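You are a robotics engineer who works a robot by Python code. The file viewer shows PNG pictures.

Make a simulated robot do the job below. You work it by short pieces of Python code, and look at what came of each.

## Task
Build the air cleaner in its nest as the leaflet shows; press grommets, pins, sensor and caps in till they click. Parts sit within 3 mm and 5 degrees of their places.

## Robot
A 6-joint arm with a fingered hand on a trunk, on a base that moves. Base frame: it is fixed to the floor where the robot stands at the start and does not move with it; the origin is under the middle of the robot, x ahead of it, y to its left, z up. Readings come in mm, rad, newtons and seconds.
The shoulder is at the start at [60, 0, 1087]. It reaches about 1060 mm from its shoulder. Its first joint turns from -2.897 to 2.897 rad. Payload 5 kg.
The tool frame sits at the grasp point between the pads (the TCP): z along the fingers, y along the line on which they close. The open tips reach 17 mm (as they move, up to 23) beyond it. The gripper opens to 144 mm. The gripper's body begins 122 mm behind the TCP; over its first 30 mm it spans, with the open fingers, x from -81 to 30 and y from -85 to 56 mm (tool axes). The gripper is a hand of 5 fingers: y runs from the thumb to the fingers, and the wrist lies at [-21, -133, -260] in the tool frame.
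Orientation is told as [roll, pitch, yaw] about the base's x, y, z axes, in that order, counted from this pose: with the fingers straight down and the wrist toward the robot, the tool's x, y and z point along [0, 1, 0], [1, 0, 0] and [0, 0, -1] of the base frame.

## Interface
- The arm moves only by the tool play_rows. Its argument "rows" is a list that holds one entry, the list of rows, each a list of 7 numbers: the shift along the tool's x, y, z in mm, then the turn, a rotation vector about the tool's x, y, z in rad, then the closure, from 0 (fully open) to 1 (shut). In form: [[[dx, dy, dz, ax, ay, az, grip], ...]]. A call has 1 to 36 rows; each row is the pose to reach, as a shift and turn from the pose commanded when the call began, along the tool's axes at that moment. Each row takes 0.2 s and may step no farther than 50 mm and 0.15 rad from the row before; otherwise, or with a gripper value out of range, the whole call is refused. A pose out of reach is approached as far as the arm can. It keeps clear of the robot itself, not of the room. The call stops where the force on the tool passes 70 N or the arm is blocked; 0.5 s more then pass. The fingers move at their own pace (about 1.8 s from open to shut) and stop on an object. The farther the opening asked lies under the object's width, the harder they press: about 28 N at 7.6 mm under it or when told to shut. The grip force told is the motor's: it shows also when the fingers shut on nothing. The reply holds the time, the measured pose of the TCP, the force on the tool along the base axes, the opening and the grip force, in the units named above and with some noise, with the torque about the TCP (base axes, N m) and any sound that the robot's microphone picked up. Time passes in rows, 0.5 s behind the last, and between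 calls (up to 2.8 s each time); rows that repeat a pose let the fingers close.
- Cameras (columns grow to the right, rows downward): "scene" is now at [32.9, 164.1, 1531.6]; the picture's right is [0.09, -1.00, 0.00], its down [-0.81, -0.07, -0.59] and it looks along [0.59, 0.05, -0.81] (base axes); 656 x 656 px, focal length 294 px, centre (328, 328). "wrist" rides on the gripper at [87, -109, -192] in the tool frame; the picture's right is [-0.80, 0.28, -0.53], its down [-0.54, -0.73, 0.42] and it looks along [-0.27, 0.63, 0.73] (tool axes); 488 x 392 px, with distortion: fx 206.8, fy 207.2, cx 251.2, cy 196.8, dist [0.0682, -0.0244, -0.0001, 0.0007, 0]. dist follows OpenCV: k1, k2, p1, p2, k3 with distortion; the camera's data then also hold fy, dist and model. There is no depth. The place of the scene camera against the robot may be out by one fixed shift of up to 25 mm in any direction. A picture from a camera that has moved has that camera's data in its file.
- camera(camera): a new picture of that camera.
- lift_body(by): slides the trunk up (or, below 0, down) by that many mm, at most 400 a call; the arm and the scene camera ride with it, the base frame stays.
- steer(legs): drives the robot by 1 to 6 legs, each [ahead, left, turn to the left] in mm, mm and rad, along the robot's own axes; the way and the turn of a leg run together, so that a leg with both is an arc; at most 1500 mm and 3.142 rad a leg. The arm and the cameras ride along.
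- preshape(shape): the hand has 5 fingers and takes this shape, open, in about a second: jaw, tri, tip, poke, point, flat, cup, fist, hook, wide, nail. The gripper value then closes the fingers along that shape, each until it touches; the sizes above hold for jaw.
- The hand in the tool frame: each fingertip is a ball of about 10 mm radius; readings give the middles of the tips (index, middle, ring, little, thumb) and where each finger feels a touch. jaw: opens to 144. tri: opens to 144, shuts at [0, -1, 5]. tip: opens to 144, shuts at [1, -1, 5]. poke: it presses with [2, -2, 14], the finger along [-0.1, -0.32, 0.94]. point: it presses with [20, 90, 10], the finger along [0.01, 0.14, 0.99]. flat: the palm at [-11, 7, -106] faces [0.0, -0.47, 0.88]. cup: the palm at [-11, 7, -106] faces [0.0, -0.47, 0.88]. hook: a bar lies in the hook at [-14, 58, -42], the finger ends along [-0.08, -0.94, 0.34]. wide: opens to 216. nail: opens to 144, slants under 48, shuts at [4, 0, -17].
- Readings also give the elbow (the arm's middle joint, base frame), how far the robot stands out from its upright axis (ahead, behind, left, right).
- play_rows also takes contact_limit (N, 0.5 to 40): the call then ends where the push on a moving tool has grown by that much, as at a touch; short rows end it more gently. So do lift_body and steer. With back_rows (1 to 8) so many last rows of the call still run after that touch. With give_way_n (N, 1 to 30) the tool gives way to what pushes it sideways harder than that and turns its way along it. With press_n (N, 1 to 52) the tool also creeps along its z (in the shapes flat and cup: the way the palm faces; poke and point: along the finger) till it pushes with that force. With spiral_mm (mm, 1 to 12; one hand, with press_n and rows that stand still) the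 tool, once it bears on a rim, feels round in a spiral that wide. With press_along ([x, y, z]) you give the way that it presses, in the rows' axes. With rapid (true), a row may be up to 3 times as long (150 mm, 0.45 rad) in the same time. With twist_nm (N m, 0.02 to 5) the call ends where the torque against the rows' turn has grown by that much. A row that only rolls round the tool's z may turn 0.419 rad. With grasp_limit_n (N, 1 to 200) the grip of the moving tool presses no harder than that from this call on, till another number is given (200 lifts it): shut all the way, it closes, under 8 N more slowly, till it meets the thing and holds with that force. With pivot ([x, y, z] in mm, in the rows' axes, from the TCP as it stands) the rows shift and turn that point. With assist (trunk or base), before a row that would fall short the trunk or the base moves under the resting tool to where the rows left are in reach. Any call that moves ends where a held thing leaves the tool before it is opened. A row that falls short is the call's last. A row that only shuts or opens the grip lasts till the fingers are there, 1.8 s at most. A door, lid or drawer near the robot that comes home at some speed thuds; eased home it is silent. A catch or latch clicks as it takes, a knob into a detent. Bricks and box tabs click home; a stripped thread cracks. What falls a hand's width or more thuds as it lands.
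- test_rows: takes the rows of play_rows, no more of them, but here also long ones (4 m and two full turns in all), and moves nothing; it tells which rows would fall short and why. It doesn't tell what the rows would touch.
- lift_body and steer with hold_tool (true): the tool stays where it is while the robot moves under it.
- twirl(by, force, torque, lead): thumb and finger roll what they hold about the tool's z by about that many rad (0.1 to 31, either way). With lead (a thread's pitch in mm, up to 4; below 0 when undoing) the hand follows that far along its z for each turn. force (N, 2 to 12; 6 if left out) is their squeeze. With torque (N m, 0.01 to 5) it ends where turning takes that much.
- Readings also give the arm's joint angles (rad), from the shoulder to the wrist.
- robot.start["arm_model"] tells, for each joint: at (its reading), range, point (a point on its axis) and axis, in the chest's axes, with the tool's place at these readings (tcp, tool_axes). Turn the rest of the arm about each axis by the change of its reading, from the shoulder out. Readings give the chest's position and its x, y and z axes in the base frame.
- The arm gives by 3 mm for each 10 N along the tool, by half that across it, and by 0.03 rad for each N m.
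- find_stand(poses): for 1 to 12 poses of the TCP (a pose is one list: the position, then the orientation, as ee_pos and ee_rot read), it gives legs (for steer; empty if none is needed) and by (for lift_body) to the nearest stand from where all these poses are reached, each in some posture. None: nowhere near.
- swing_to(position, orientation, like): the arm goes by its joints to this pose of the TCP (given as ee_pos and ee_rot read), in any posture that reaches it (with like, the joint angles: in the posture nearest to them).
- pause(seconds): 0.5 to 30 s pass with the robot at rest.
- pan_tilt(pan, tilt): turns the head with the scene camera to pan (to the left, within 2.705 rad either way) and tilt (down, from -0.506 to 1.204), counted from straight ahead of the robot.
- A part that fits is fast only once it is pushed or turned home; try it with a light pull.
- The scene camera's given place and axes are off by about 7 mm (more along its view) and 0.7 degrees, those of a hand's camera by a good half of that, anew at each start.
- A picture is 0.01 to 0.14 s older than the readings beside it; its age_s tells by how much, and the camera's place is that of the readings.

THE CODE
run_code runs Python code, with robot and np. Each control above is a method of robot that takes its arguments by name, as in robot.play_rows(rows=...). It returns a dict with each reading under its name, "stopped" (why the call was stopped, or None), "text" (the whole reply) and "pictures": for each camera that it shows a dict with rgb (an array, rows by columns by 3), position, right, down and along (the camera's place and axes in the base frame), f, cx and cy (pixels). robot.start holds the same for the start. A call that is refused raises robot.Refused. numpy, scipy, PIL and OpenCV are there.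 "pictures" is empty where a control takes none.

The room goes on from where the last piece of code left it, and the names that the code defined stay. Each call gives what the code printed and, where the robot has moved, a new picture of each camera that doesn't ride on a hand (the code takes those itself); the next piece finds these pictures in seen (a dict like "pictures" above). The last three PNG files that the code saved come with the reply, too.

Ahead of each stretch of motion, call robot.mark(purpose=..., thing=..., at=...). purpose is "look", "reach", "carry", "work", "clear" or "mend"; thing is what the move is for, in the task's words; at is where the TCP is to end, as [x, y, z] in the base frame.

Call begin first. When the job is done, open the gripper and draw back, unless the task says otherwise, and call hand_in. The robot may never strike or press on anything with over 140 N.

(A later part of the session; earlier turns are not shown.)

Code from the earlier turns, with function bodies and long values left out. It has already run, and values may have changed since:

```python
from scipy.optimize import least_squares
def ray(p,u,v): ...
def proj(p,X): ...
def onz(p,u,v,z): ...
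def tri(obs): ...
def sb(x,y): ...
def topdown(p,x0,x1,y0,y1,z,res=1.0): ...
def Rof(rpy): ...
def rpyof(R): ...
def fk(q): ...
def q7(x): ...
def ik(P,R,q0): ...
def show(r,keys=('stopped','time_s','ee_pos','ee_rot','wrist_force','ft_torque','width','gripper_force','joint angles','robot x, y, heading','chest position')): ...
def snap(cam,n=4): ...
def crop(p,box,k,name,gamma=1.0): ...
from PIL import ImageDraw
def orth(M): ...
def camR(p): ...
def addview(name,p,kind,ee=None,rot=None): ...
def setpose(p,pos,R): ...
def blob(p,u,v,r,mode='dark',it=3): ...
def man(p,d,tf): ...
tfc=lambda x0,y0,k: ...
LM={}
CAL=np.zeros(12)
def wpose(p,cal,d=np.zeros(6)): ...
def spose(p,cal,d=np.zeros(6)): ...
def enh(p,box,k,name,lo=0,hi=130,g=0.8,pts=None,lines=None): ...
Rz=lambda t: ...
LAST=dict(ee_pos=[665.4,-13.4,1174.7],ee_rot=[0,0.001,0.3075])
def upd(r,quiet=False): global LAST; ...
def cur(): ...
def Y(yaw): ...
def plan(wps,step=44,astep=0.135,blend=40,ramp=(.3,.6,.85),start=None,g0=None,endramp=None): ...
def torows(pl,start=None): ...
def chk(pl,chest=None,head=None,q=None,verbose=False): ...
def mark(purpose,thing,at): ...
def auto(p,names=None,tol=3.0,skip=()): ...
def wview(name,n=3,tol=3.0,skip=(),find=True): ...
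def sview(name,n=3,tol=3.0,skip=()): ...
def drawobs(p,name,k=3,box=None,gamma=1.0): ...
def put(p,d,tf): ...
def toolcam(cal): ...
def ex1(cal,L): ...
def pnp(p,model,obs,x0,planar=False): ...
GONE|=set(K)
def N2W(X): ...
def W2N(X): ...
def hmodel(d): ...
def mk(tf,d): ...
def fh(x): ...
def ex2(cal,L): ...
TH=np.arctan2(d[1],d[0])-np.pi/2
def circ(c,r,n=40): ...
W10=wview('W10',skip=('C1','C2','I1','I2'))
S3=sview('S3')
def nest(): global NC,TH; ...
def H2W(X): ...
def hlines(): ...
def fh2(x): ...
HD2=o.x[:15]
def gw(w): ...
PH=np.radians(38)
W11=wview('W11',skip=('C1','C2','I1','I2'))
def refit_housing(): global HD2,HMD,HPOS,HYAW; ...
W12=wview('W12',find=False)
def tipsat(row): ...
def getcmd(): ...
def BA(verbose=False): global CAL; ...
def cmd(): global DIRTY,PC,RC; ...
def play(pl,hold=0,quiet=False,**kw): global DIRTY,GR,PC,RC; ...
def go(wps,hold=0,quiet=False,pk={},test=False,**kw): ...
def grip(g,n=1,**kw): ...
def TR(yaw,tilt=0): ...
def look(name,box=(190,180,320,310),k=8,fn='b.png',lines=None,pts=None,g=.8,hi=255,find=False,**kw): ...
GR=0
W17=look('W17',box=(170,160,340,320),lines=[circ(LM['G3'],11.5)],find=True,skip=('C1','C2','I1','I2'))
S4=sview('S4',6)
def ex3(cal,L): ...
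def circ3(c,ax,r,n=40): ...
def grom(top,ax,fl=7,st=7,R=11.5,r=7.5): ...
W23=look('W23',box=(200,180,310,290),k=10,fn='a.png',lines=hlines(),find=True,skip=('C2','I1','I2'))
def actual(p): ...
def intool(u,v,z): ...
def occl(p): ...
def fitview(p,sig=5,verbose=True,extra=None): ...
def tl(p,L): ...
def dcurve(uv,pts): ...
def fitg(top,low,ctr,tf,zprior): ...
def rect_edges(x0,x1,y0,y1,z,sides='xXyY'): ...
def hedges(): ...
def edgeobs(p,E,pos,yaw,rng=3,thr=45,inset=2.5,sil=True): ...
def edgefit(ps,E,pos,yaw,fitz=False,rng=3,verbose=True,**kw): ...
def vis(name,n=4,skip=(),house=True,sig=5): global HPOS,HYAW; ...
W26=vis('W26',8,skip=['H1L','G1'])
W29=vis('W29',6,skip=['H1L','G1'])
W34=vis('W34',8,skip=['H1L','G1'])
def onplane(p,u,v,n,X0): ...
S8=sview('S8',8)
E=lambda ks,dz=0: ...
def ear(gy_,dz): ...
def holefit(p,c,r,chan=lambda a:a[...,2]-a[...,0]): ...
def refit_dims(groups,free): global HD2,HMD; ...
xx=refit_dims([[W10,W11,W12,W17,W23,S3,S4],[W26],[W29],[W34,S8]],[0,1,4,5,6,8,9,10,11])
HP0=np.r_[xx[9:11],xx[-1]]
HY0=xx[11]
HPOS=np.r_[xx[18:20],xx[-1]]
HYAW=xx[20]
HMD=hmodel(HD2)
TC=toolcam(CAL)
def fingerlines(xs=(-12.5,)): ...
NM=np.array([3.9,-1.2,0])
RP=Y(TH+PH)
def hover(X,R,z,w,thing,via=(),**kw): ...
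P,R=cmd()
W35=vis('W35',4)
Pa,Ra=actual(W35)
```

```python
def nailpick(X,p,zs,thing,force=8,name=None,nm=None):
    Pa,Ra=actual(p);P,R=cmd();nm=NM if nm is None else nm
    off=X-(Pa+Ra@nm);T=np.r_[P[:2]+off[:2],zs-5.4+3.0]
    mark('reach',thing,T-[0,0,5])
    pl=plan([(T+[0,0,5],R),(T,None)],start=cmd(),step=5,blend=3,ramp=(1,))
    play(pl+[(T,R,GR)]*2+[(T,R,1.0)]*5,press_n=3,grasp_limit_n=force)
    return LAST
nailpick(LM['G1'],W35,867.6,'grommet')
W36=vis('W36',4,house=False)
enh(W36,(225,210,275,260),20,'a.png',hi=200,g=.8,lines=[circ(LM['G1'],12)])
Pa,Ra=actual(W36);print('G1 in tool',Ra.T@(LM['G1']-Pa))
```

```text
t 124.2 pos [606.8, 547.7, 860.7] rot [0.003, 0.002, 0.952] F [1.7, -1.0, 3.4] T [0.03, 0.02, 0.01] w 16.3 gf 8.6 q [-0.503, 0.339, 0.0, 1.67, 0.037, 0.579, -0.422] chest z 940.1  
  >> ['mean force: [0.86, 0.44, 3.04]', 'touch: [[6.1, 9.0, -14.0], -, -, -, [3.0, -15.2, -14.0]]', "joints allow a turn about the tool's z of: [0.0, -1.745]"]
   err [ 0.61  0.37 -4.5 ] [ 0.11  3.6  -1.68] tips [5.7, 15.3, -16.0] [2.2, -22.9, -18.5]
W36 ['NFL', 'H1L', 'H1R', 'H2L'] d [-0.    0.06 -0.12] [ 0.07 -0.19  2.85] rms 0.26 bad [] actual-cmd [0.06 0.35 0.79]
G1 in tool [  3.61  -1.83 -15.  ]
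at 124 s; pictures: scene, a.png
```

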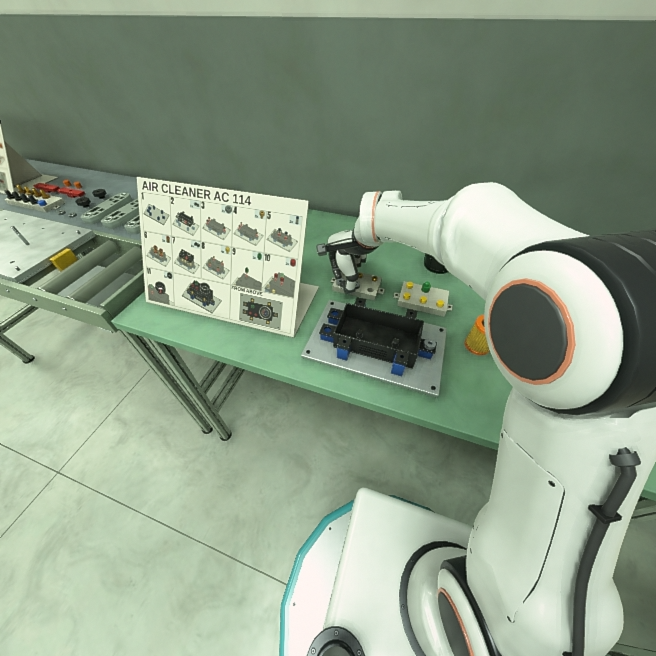

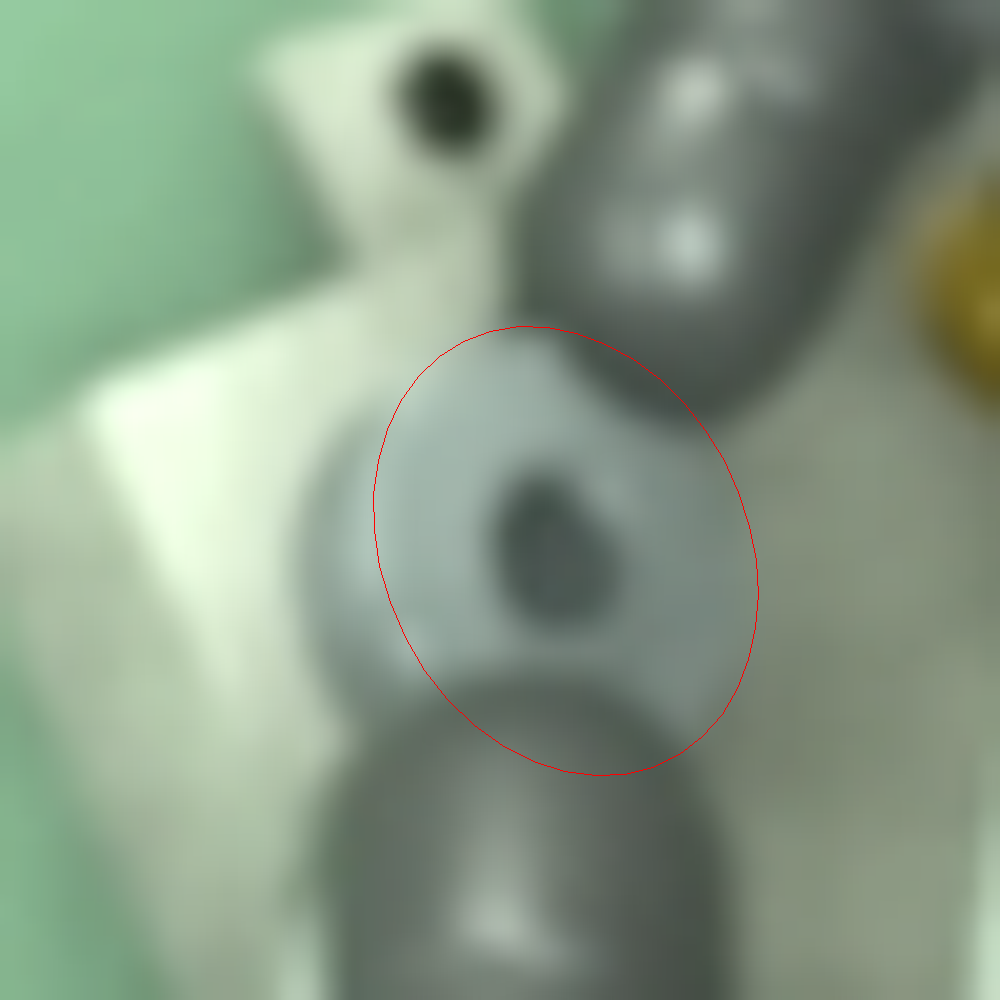

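```python
GONE.add('G1')
def liftcarry(T,Rp,thing,ztop=940,via=(),lift=20):
    P,R=cmd();mark('carry',thing,T)
    pl=[(P+[0,0,z],R,GR) for z in (3,9,17)]
    pl+=plan([(np.r_[P[:2],ztop],R)]+list(via)+[(np.r_[T[:2],ztop+3],Rp),(T,None)],start=pl[-1][:2],blend=28,step=36,ramp=(.35,.6,.85),endramp=(.1,.3,.6))
    chk(pl);play(pl,hold=1)
hole=H2W(HMD['gR'])[0];GT=np.array([4.3,-2.2,-14.7]);Rp=Y(TH)
liftcarry(hole+[0,0,14.5+5]-Rp@GT,Rp,'grommet')
W37=vis('W37',8)
Pa,Ra=actual(W37);hole=H2W(HMD['gR'])[0];print('hole in tool',Ra.T@(hole-Pa))
drawobs(W37,'a.png',2)
enh(W37,(225,210,275,260),20,'b.png',hi=200,g=.8,lines=[circ(hole,8)])
```

```text
n 14 maxerr 0.0 q end [-0.8   0.01  0.    2.   -0.91  0.91  0.98] min|q5| 0.58 max q3 2.00 min q3 1.60 maxstep 0.28
t 127.3 pos [486.0, 475.9, 897.5] rot [-0.002, -0.001, 0.292] F [-0.2, -0.3, -0.1] T [-0.02, -0.03, -0.02] w 15.4 gf 7.6 q [-0.805, 0.005, 0.0, 1.995, -0.916, 0.92, 0.977] chest z 940.1  
  >> ['touch: [[4.6, 7.5, -14.2], -, -, -, [2.7, -15.1, -14.4]]', "joints allow a turn about the tool's z of: [2.269, -0.524]"]
   err [-0.87 -1.99  1.66] [-1.63 -1.53  1.55] tips [5.7, 15.3, -16.0] [2.2, -22.9, -18.5]
W37 ['NFL', 'NNL', 'H1L', 'B1', 'B2', 'G2'] d [0.05 1.9  0.13] [ 0.37 -0.28 -1.55] rms 0.28 bad [] actual-cmd [-0.81 -0.09  1.79]
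edgefit n [52] nest [  0.48  -1.58 910.76] yaw 9.4 bias -0.87 med 0.11 sd [0.49 0.28 0.02]
hole in tool [ 3.17 -0.53  6.58]
at 127 s; pictures: scene, a.png, b.png
```

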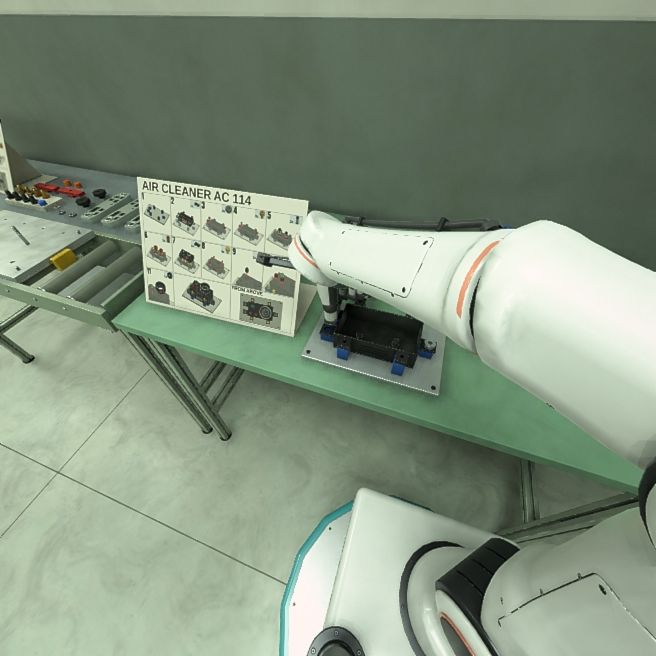

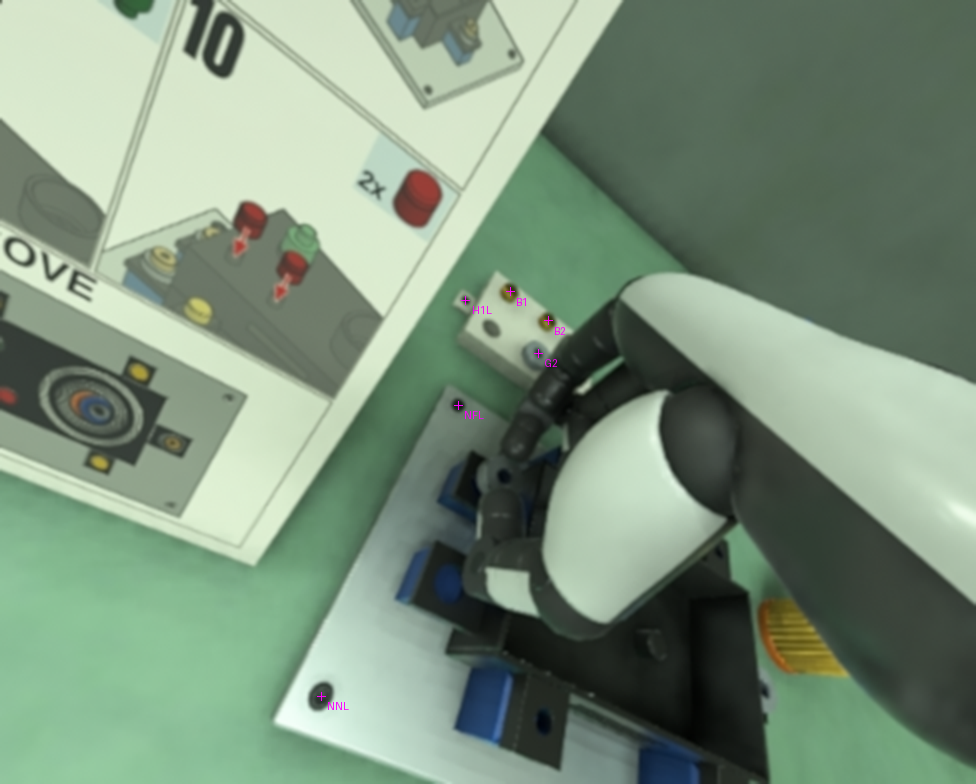

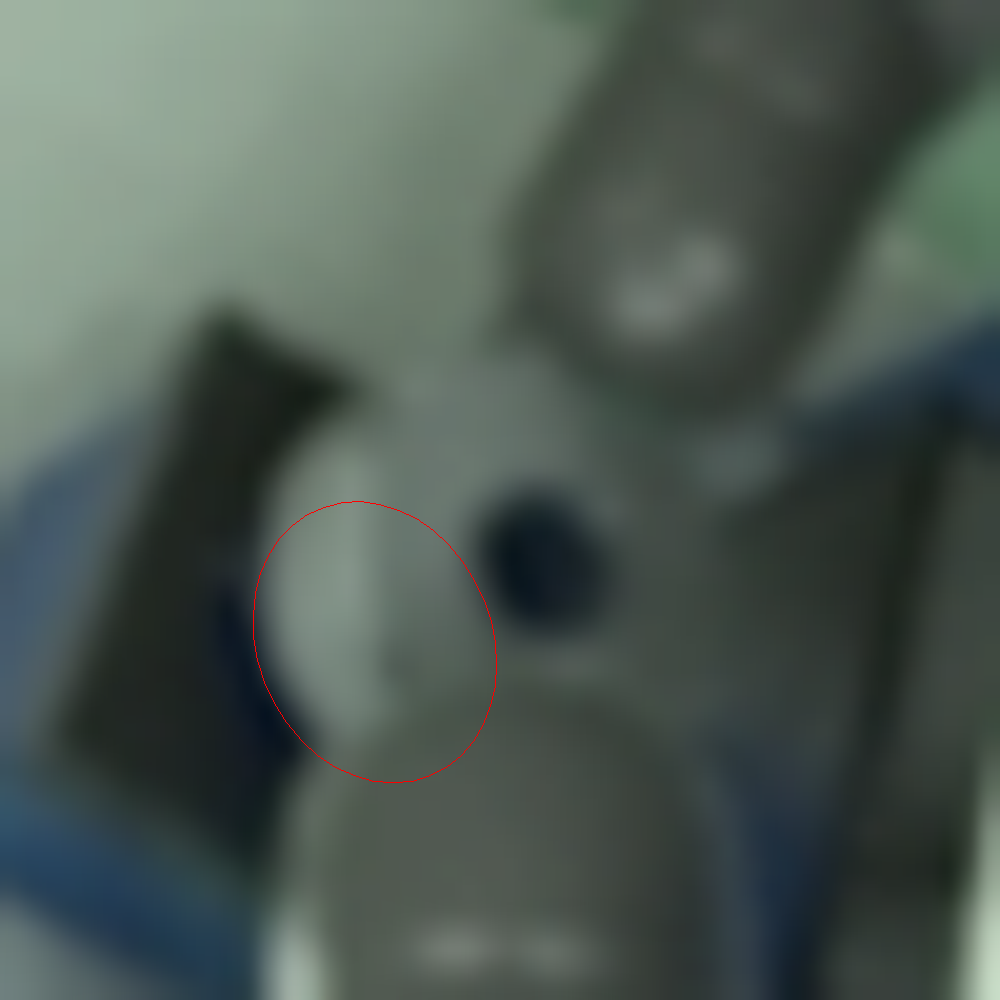

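```python
BA(3);nest()
HPOS,HYAW=edgefit([W34,S8],hedges(),N2W([-0.4,-0.6,910.8])[0],TH+np.pi/2+.009)
S9=sview('S9',6,skip=('H1L','H1R','H2L','H2R','P1','P2','P3','P4','B1','B2','B3','G2','C1','C2','I1','I2'))
Pa,Ra=actual(W37);hole=H2W(HMD['gR'])[0];print('hole in tool',Ra.T@(hole-Pa))
def hl2():
    L=[circ(H2W(HMD[k])[0],7.8) for k in ('gL','gR','gN')]+[circ(H2W(HMD[k])[0],4) for k in ('pFL','pFR','pNL','pNR')]
    return L+[H2W([a_,b_]) for a_,b_,n_ in hedges()]
enh(W37,(185,205,300,392),7,'a.png',hi=130,g=.7,lines=hl2())
enh(W37,(205,210,275,320),12,'b.png',hi=110,g=.7,lines=hl2())
```

```text
cal w [-0.42 -1.27  0.87] [5.4  3.46 1.35] sd [0.44 0.53 0.63] [1.31 1.06 0.76]
W35 4 rms 0.09 {} [-0.12 -0.38  0.49] [-0.42 -0.27  1.24]
W36 4 rms 0.18 {} [-0.03 -0.06 -0.06] [-0.27 -0.15  2.14]
W37 6 rms 0.21 {} [-0.04  1.34  0.04] [ 0.33 -0.17 -1.16]
nest [490.18 367.86 862.8 ] 291.3039916323674
edgefit n [132, 134] nest [ -0.17  -0.45 910.81] yaw 10.5 bias -0.09 med 0.09 sd [0.08 0.05 0.02]
S9 ['NNL', 'NNR']
hole in tool [ 4.65 -1.66  6.44]
at 127 s; pictures: a.png, b.png
```

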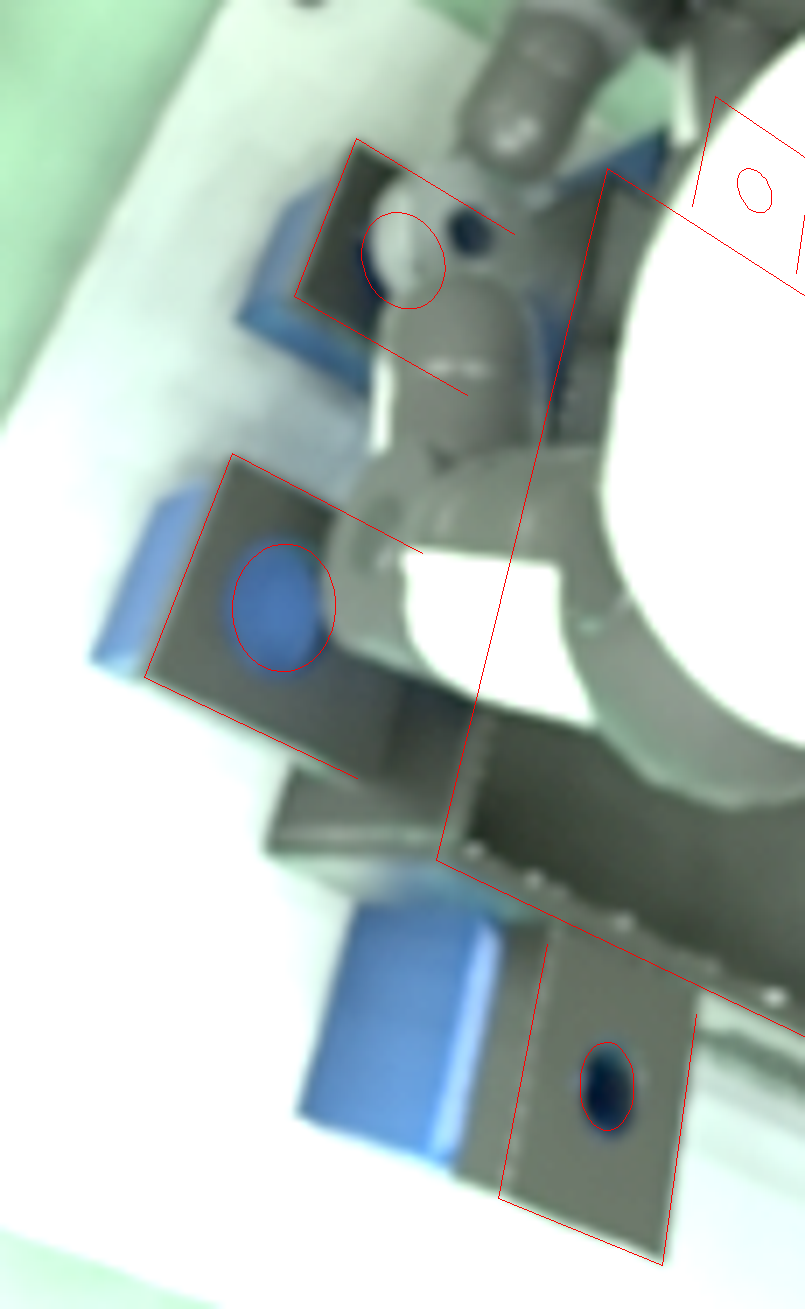

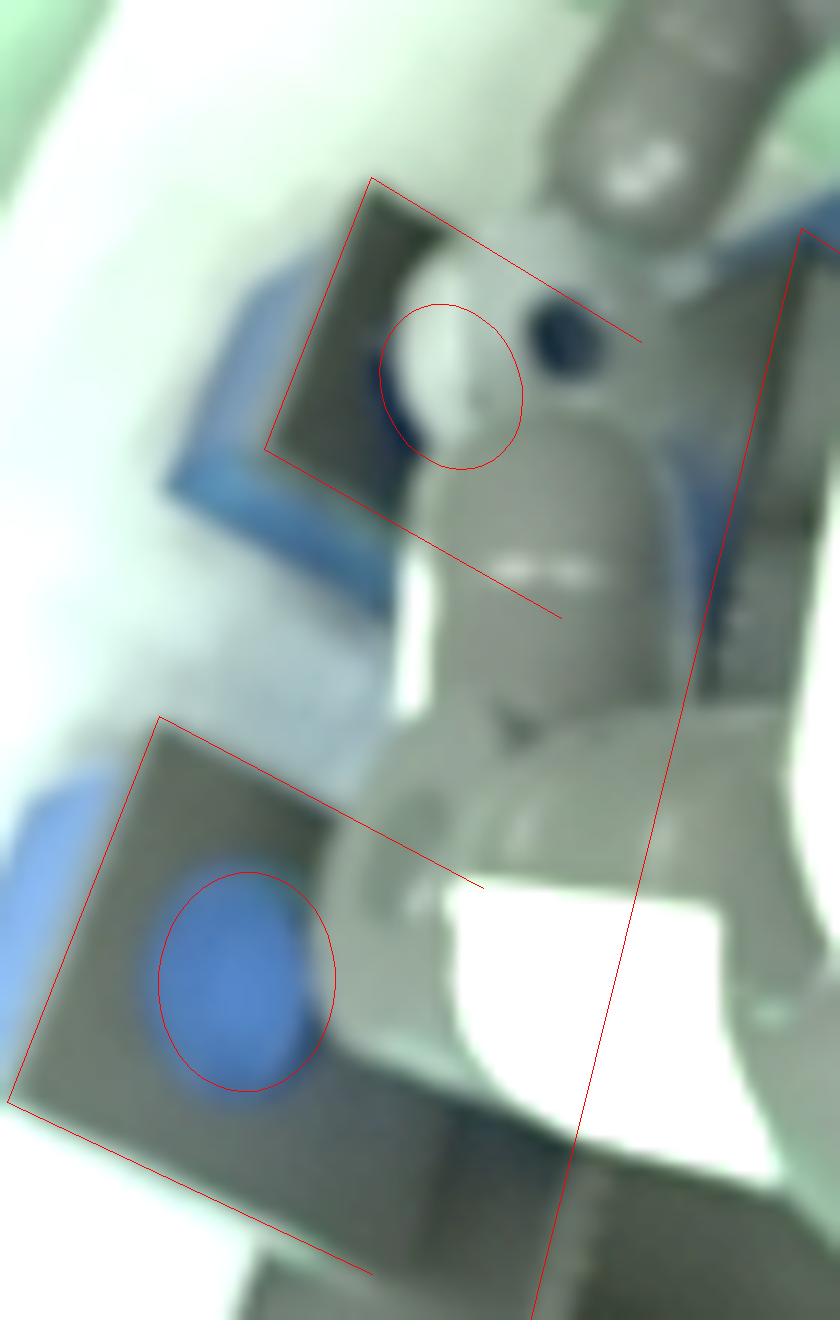

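```python
TC=toolcam(CAL);t=tfc(225,210,20)
def fitg(top,low,ctr,tf,zprior,R0=12.0,h=8):
    top=np.array([tf(*q) for q in top]);low=np.array([tf(*q) for q in low]);ctr=np.array(tf(*ctr))
    def f(x):
        ax=np.array([x[3],x[4],1.]);ax/=np.linalg.norm(ax)
        return np.r_[dcurve(proj(TC,circ3(x[:3],ax+1e-3,x[5],120)),top),dcurve(proj(TC,circ3(x[:3]+h*ax,ax+1e-3,x[5],120)),low),(proj(TC,x[:3])[0]-ctr)*1.5,(x[2]-zprior)/.3,(x[5]-R0)/.6,x[3:5]/.3]
    o=least_squares(f,[4.5,-2,zprior,0.02,0.02,R0]);print(o.x,np.round(o.fun,2));return o.x
x37=fitg([(372,500),(375,600),(395,680),(530,345)],[(265,560),(290,460),(288,690),(340,408)],(546,558),t,-14.7)
ax=np.r_[x37[3:5],1];ax/=np.linalg.norm(ax);print(x37[:3]+14.5*ax)
enh(W37,(225,210,275,260),20,'b.png',hi=150,g=.8,lines=tl(W37,grom(x37[:3],ax,8,6.5,x37[5],7.7)[:2]))
enh(W37,(225,210,275,260),20,'a.png',lo=20,hi=130,g=1)
```

```text
[  4.8   -3.6  -14.7    0.12  -0.01  11.99] [ 0.47  0.19  0.36  0.15  0.2   0.09  0.4   0.21 -0.16  0.4  -0.01 -0.01  0.41 -0.04]
[ 6.55 -3.76 -0.31]
at 127 s; pictures: b.png, a.png
```

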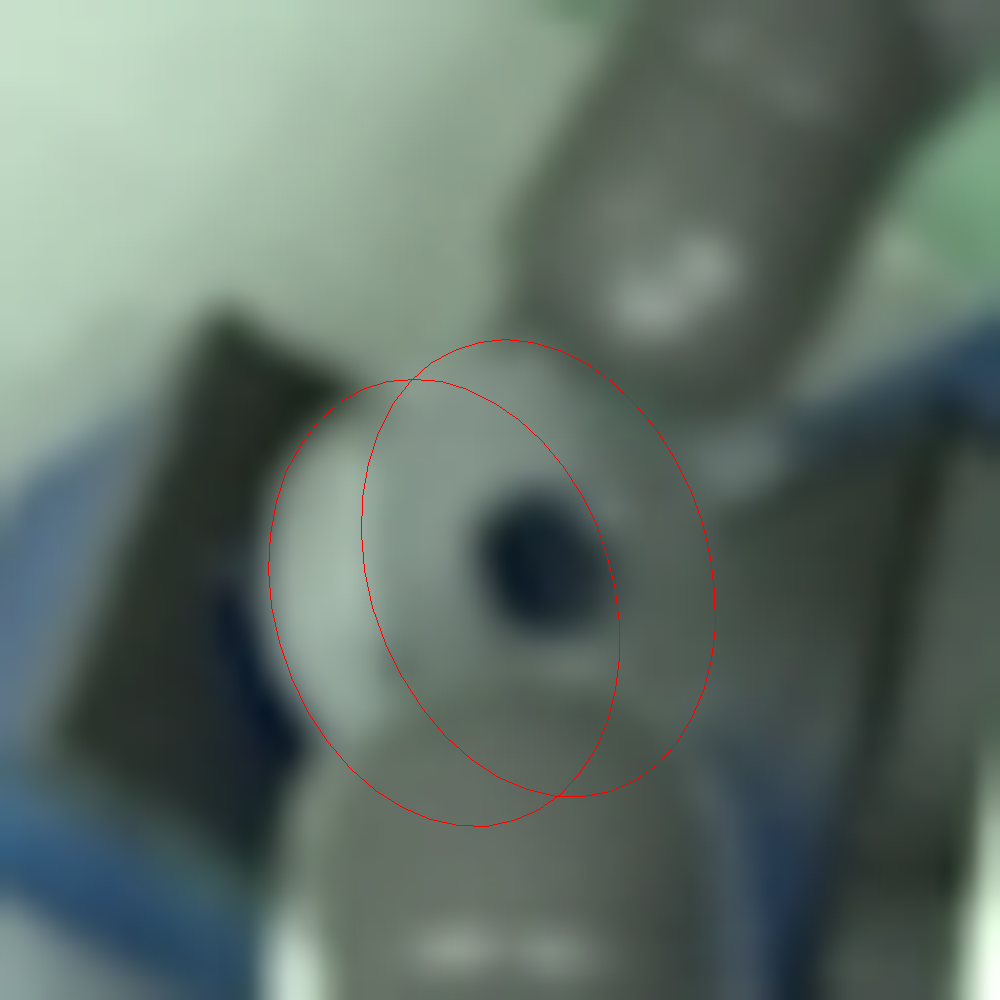

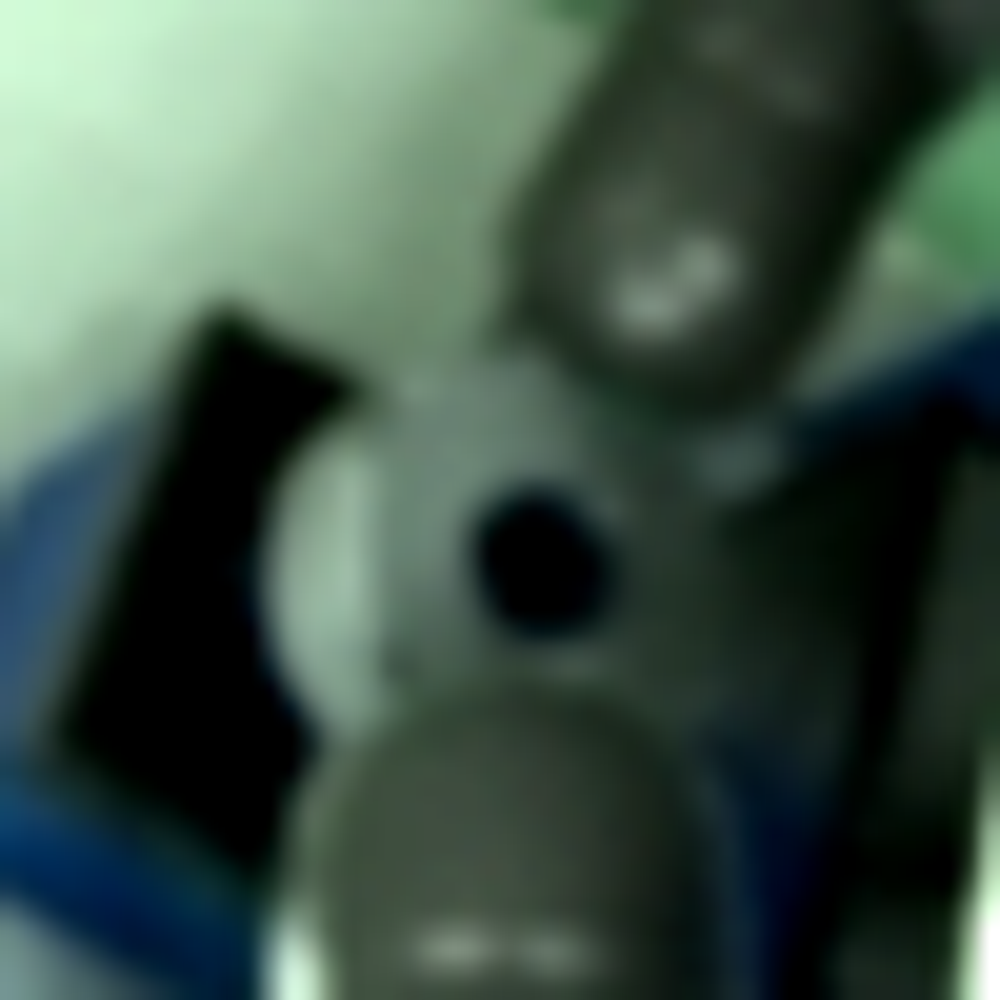

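```python
def align(p,Xt,target,dz,name,tol=0.5,house=False,**kw):
    """shift so the tool point Xt lies over target, sink by dz, look again"""
    Pa,Ra=actual(p);off=target-(Pa+Ra@Xt);P,R=cmd();T=P+np.r_[off[:2],-dz]
    play([(P+(T-P)*[1,1,.4],R,GR),(T,R,GR)],hold=1,quiet=True)
    q=vis(name,4,house=house,**kw);Pa,Ra=actual(q);off=target-(Pa+Ra@Xt);print('left over',off,'tool',Ra.T@off);return q,off
END=np.array([5.3,-3.5,-0.2])
mark('work','grommet',hole+[0,0,8]-Rp@[5.3,-3.5,-14.7])
W38,off=align(W37,END,hole,4.0,'W38')
enh(W38,(225,210,275,260),20,'a.png',hi=150,g=.8,lines=[circ(hole,8.4)])
```

```text
W38 ['NFL', 'NNL', 'H1L', 'B1', 'B2', 'G2'] d [0.01 0.24 0.13] [ 0.27 -0.12 -0.1 ] rms 0.22 bad [] actual-cmd [-0.42 -0.34  0.59]
left over [-0.48 -0.3  -1.52] tool [-0.14 -0.55  1.52]
at 128 s; pictures: scene, a.png
```

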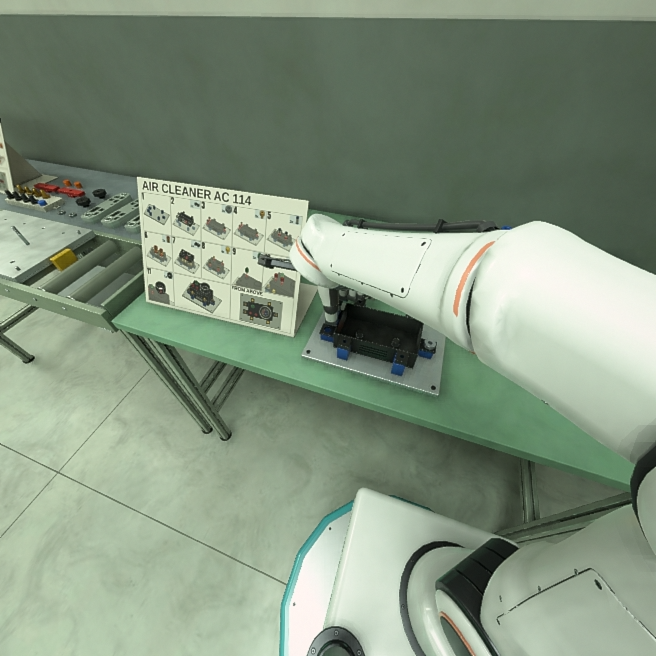

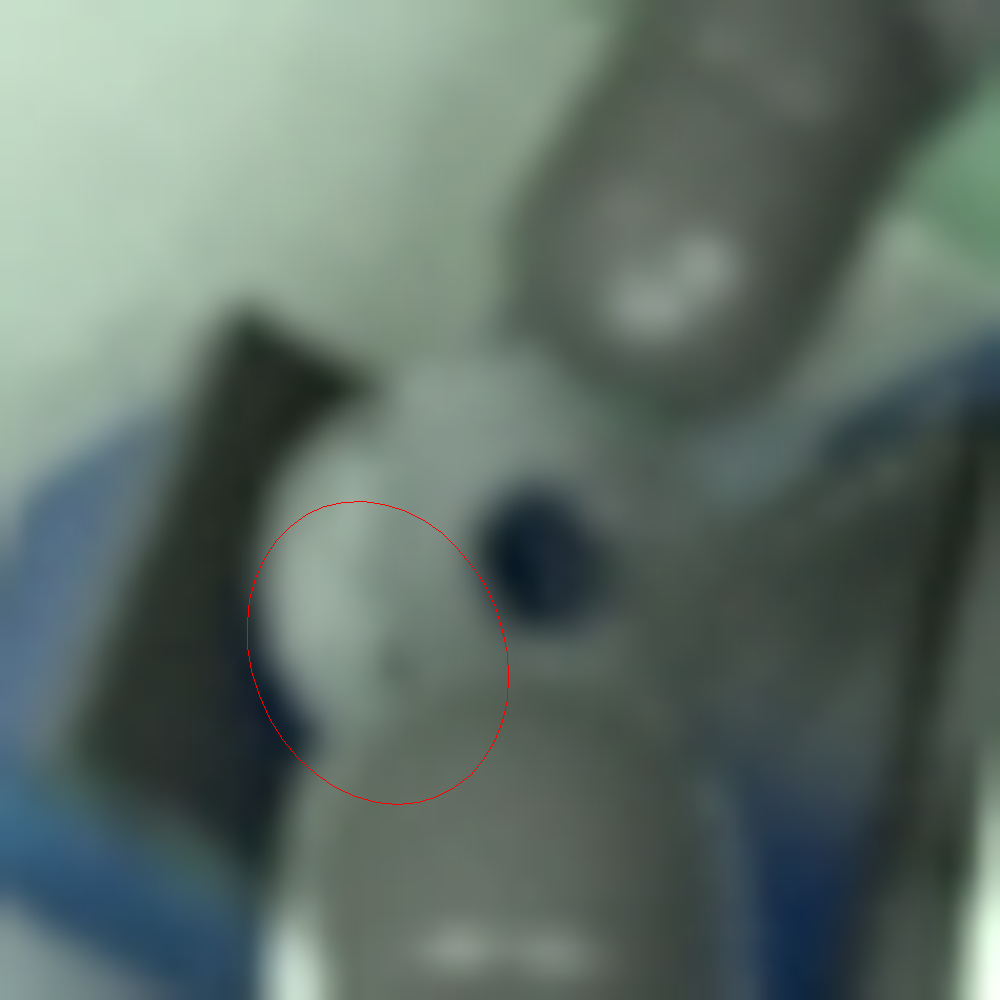

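```python
P,R=cmd();T=P+np.r_[off[:2]*.8,0]
play([(T,R,GR)]*9,press_n=5)
W39=vis('W39',3,house=False);Pa,Ra=actual(W39);print('hole in tool',Ra.T@(hole-Pa))
enh(W39,(225,210,275,260),20,'a.png',hi=150,g=.8,lines=[circ(hole+[0,0,8],12),circ(hole,12)])
```

```text
t 130.3 pos [489.0, 477.4, 890.9] rot [-0.002, -0.001, 0.292] F [0.5, 0.6, 4.0] T [-0.01, -0.01, -0.01] w 15.8 gf 8.3 q [-0.801, 0.014, 0.0, 2.002, -0.92, 0.899, 0.993] chest z 940.1  
  >> ['mean force: [-0.18, 0.15, 4.7]', 'touch: [[3.8, 8.2, -13.7], -, -, -, [3.4, -14.5, -14.3]]', "joints allow a turn about the tool's z of: [3.316, -0.524]"]
   err [ 0.56 -0.14 -0.94] [-1.63 -1.53  1.55] tips [5.7, 15.3, -16.0] [2.2, -22.9, -18.5]
W39 ['NFL', 'NNL', 'H1L', 'B1', 'B2', 'G2'] d [-0.87  0.36  0.43] [ 0.25 -0.16 -0.23] rms 0.24 bad [] actual-cmd [-0.45  0.83  3.3 ]
hole in tool [ 4.77 -3.88  0.23]
at 130 s; pictures: scene, a.png
```

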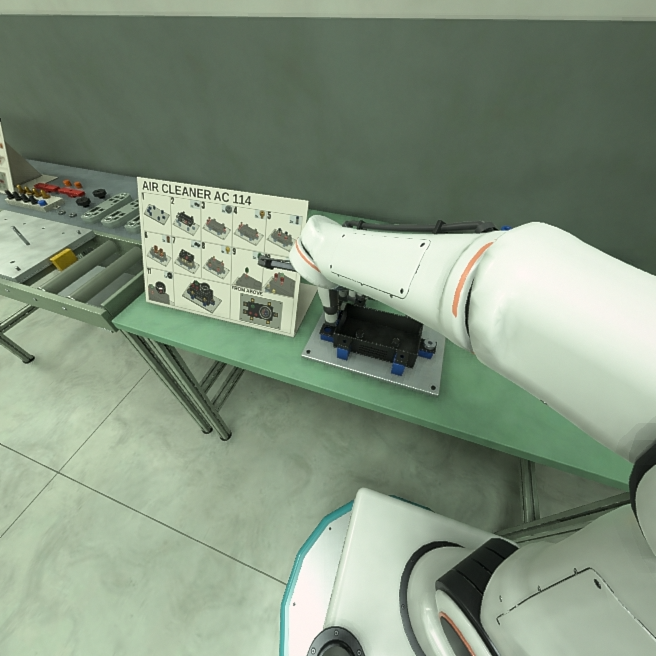

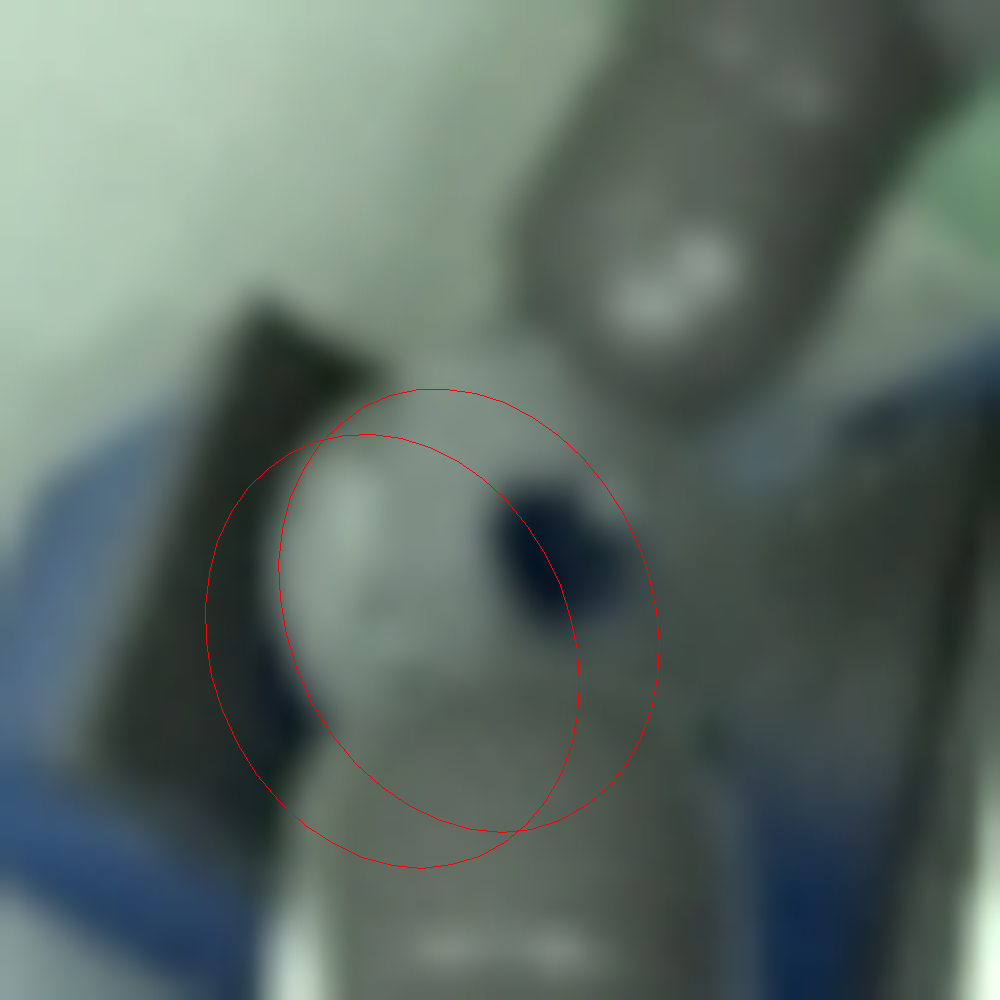

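```python
P,R=cmd();Pa,Ra=actual(W39)
T=np.r_[P[:2]+(R@[-1.2,0,0])[:2],Pa[2]+0.8]
play([(np.r_[P[:2],T[2]],R,GR),(T,R,GR),(T,R,GR)],quiet=True)
W40=vis('W40',6,house=False);Pa,Ra=actual(W40);print('hole in tool',Ra.T@(hole-Pa))
enh(W40,(225,210,275,260),20,'a.png',hi=130,g=.8)
play([(T,R,GR)]*9,press_n=6)
W41=vis('W41',6,house=False);Pa,Ra=actual(W41);print('hole in tool',Ra.T@(hole-Pa))
enh(W41,(225,210,275,260),20,'b.png',hi=130,g=.8)
```

```text
W40 ['NFL', 'NNL', 'H1L', 'B1', 'B2', 'G2'] d [ 0.28  1.32 -0.21] [ 0.15 -0.08 -0.57] rms 0.22 bad [] actual-cmd [-1.14  1.43  0.46]
hole in tool [ 5.19 -3.39  1.48]
t 133.0 pos [487.9, 476.4, 890.4] rot [-0.001, -0.001, 0.292] F [-0.5, 1.7, 5.1] T [0.0, 0.01, 0.0] w 16.7 gf 7.4 q [-0.801, 0.012, 0.0, 2.005, -0.92, 0.897, 0.997] chest z 938.9  
  >> ['mean force: [-0.38, 0.77, 4.77]', 'touch: [[5.2, 7.6, -14.9], -, -, -, [3.1, -14.8, -15.3]]', "joints allow a turn about the tool's z of: [3.316, -0.524]"]
   err [-1.03  0.62 -1.73] [-0.81 -1.17  1.57] tips [4.2, 15.8, -17.4] [2.2, -22.9, -18.5]
W41 ['NFL', 'NNL', 'H1L', 'B1', 'B2', 'G2'] d [-0.53  1.09  0.33] [ 0.16 -0.14 -0.16] rms 0.26 bad [] actual-cmd [-0.36  1.04  4.12]
hole in tool [ 4.81 -3.07 -0.37]
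at 133 s; pictures: scene, a.png, b.png
```

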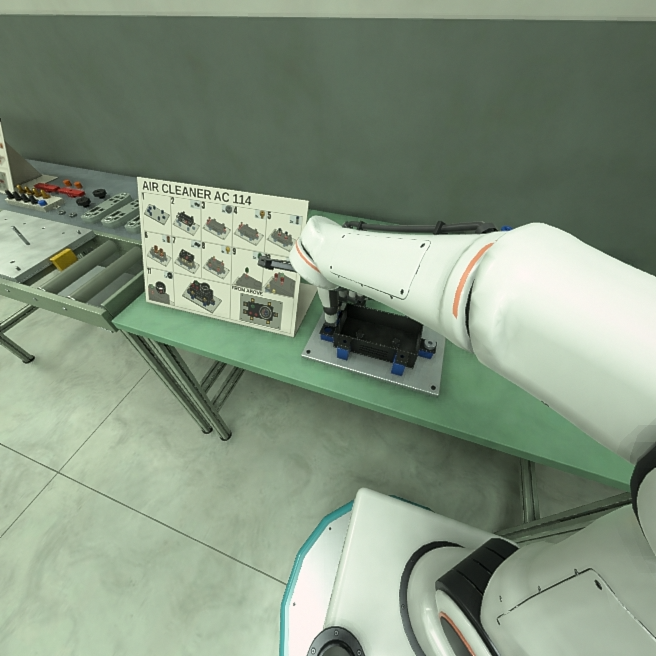

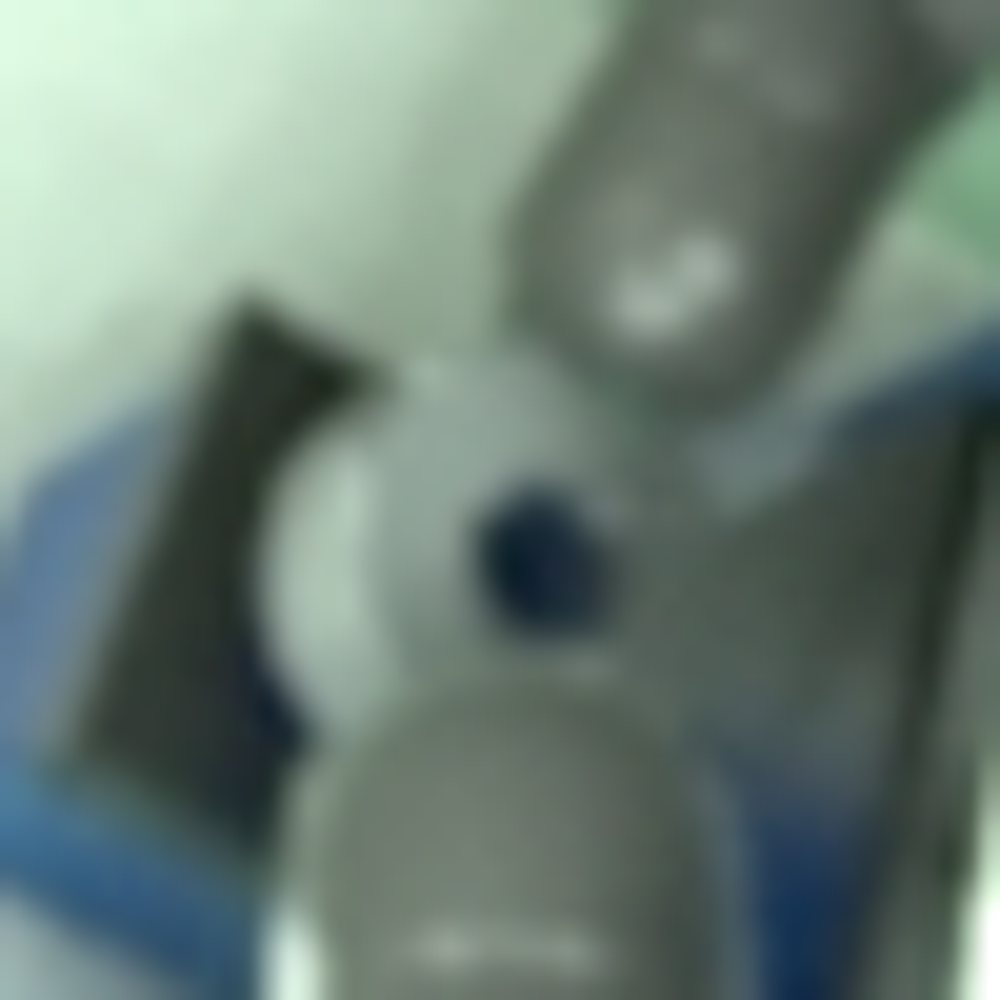

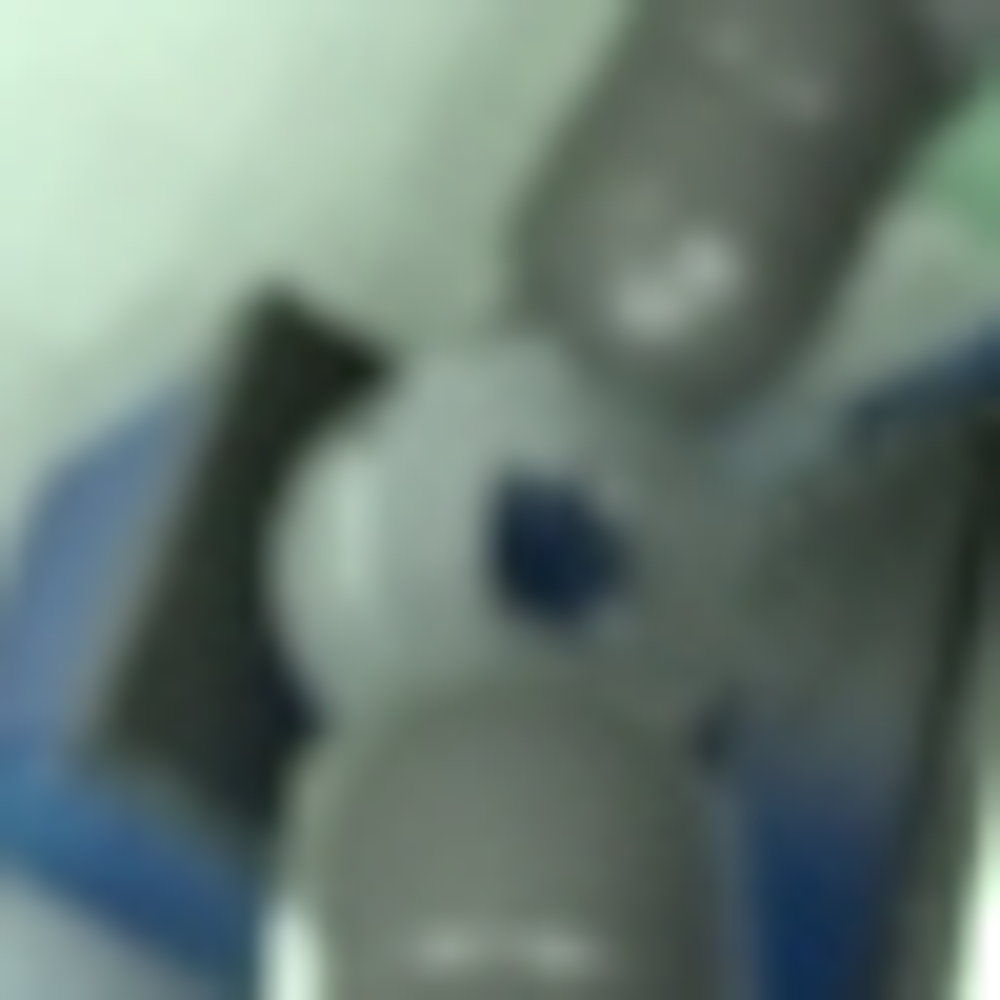

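```python
P,R=cmd();P=P+[0,0,1.0]
def slide(d,n=4,hold=3,f=3,g=None,P0=None):
    P,R=cmd()
    if P0 is not None: P=P0
    D=R@np.r_[d,0];D[2]=0
    return play([(P+D*(i+1)/n,R,GR if g is None else g) for i in range(n)],hold=hold,press_n=f)
slide([-1.6,-0.2],P0=P,f=3.5)
W42=vis('W42',6,house=False);Pa,Ra=actual(W42);print('hole in tool',Ra.T@(hole-Pa))
enh(W42,(225,210,275,260),20,'b.png',hi=130,g=.8)
```

```text
t 134.6 pos [487.4, 476.2, 891.8] rot [-0.002, -0.001, 0.292] F [-0.4, 1.3, 4.3] T [-0.02, 0.03, -0.01] w 16.2 gf 7.5 q [-0.799, 0.01, 0.0, 2.007, -0.918, 0.899, 0.993] chest z 938.9  
  >> ['mean force: [-1.12, 1.92, 3.82]', 'touch: [[4.5, 8.0, -14.1], -, -, -, [2.8, -15.1, -15.4]]', "joints allow a turn about the tool's z of: [3.316, -0.524]"]
   err [-0.6   1.35  4.19] [-1.55 -1.55  1.55] tips [5.7, 15.1, -15.8] [3.6, -23.5, -18.2]
W42 ['NFL', 'NNL', 'H1L', 'B1', 'B2', 'G2'] d [ 0.52  0.05 -0.52] [ 0.2  -0.21 -0.73] rms 0.24 bad [] actual-cmd [-0.47  1.69  2.32]
hole in tool [ 6.15 -3.23  0.17]
at 135 s; pictures: scene, b.png
```

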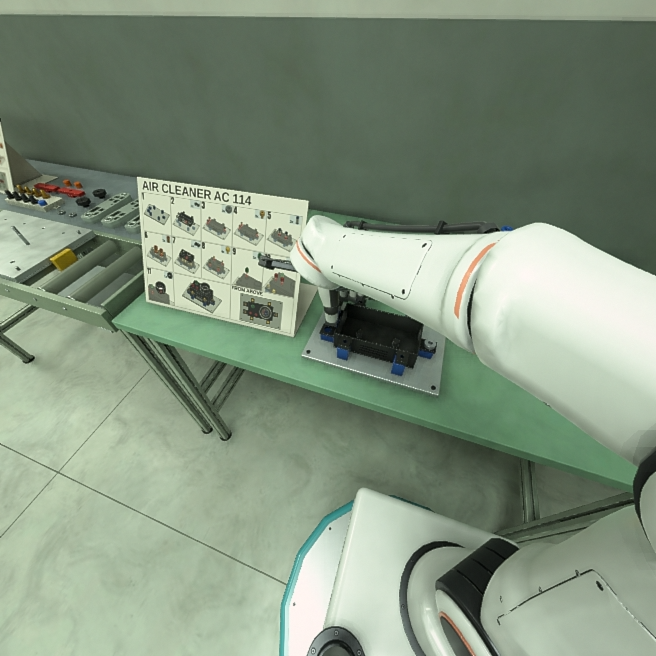

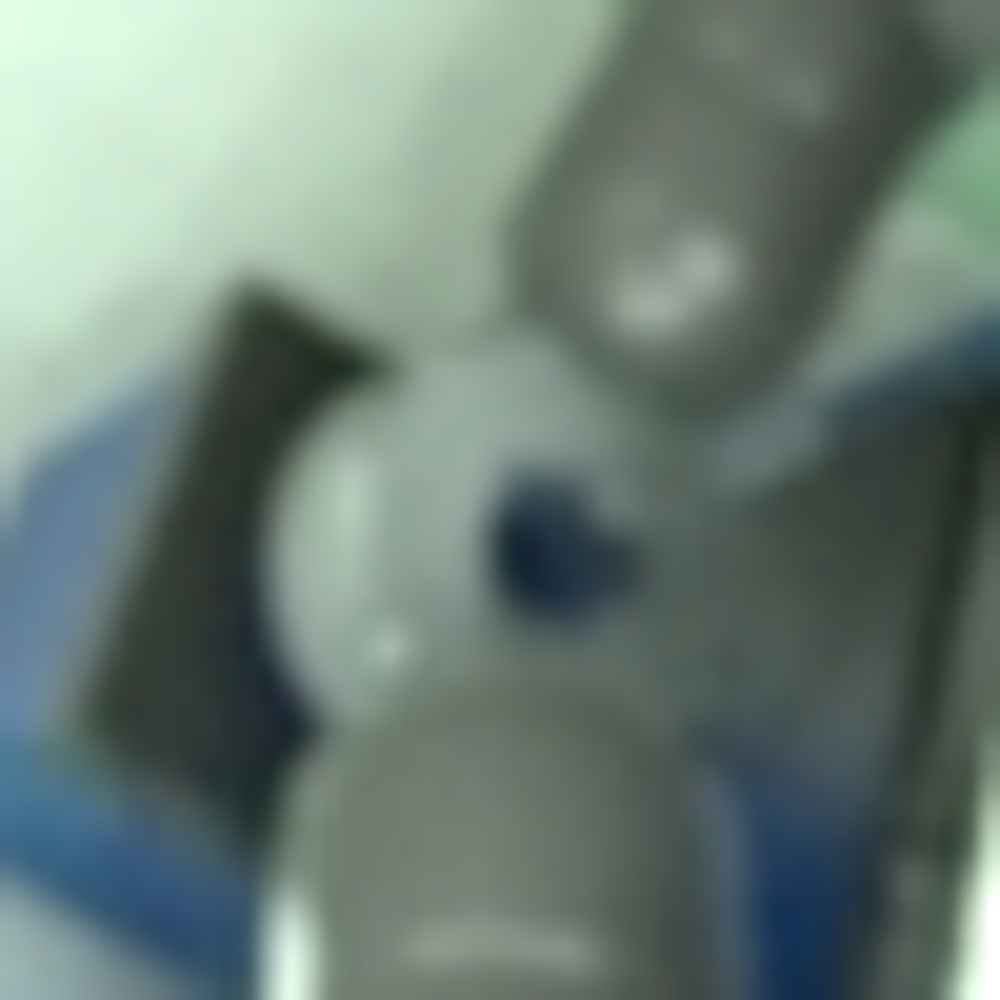

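```python
P,R=cmd();T=P+R@[1.5,0,0]
play([((P+T)/2,R,GR)]+[(T,R,GR)]*8,press_n=11,grasp_limit_n=11)
W43=vis('W43',6,house=False);Pa,Ra=actual(W43);print('hole in tool',Ra.T@(hole-Pa))
enh(W43,(225,210,275,260),20,'b.png',hi=130,g=.8)
```

```text
t 136.6 pos [486.8, 477.0, 890.3] rot [0.003, -0.006, 0.291] F [-2.3, 0.6, 12.0] T [0.0, 0.02, 0.01] w 16.5 gf 11.2 q [-0.803, 0.014, 0.0, 2.009, -0.923, 0.894, 1.007] chest z 938.9  
  >> ['mean force: [-2.39, 0.88, 10.16]', 'touch: [[4.7, 7.9, -16.1], -, -, -, [2.6, -15.3, -14.9]]', "joints allow a turn about the tool's z of: [3.316, -0.524]"]
   err [-1.16  1.    1.34] [ 4.7  -4.75  0.6 ] tips [5.2, 14.4, -17.2] [3.6, -23.5, -18.2]
W43 ['NFL', 'NNL', 'H1L', 'B1', 'B2', 'G2'] d [-0.02  1.   -0.87] [-0.1   0.21  0.38] rms 0.29 bad [] actual-cmd [-1.34  1.9   6.89]
hole in tool [ 4.15 -2.64 -1.66]
at 137 s; pictures: scene, b.png
```

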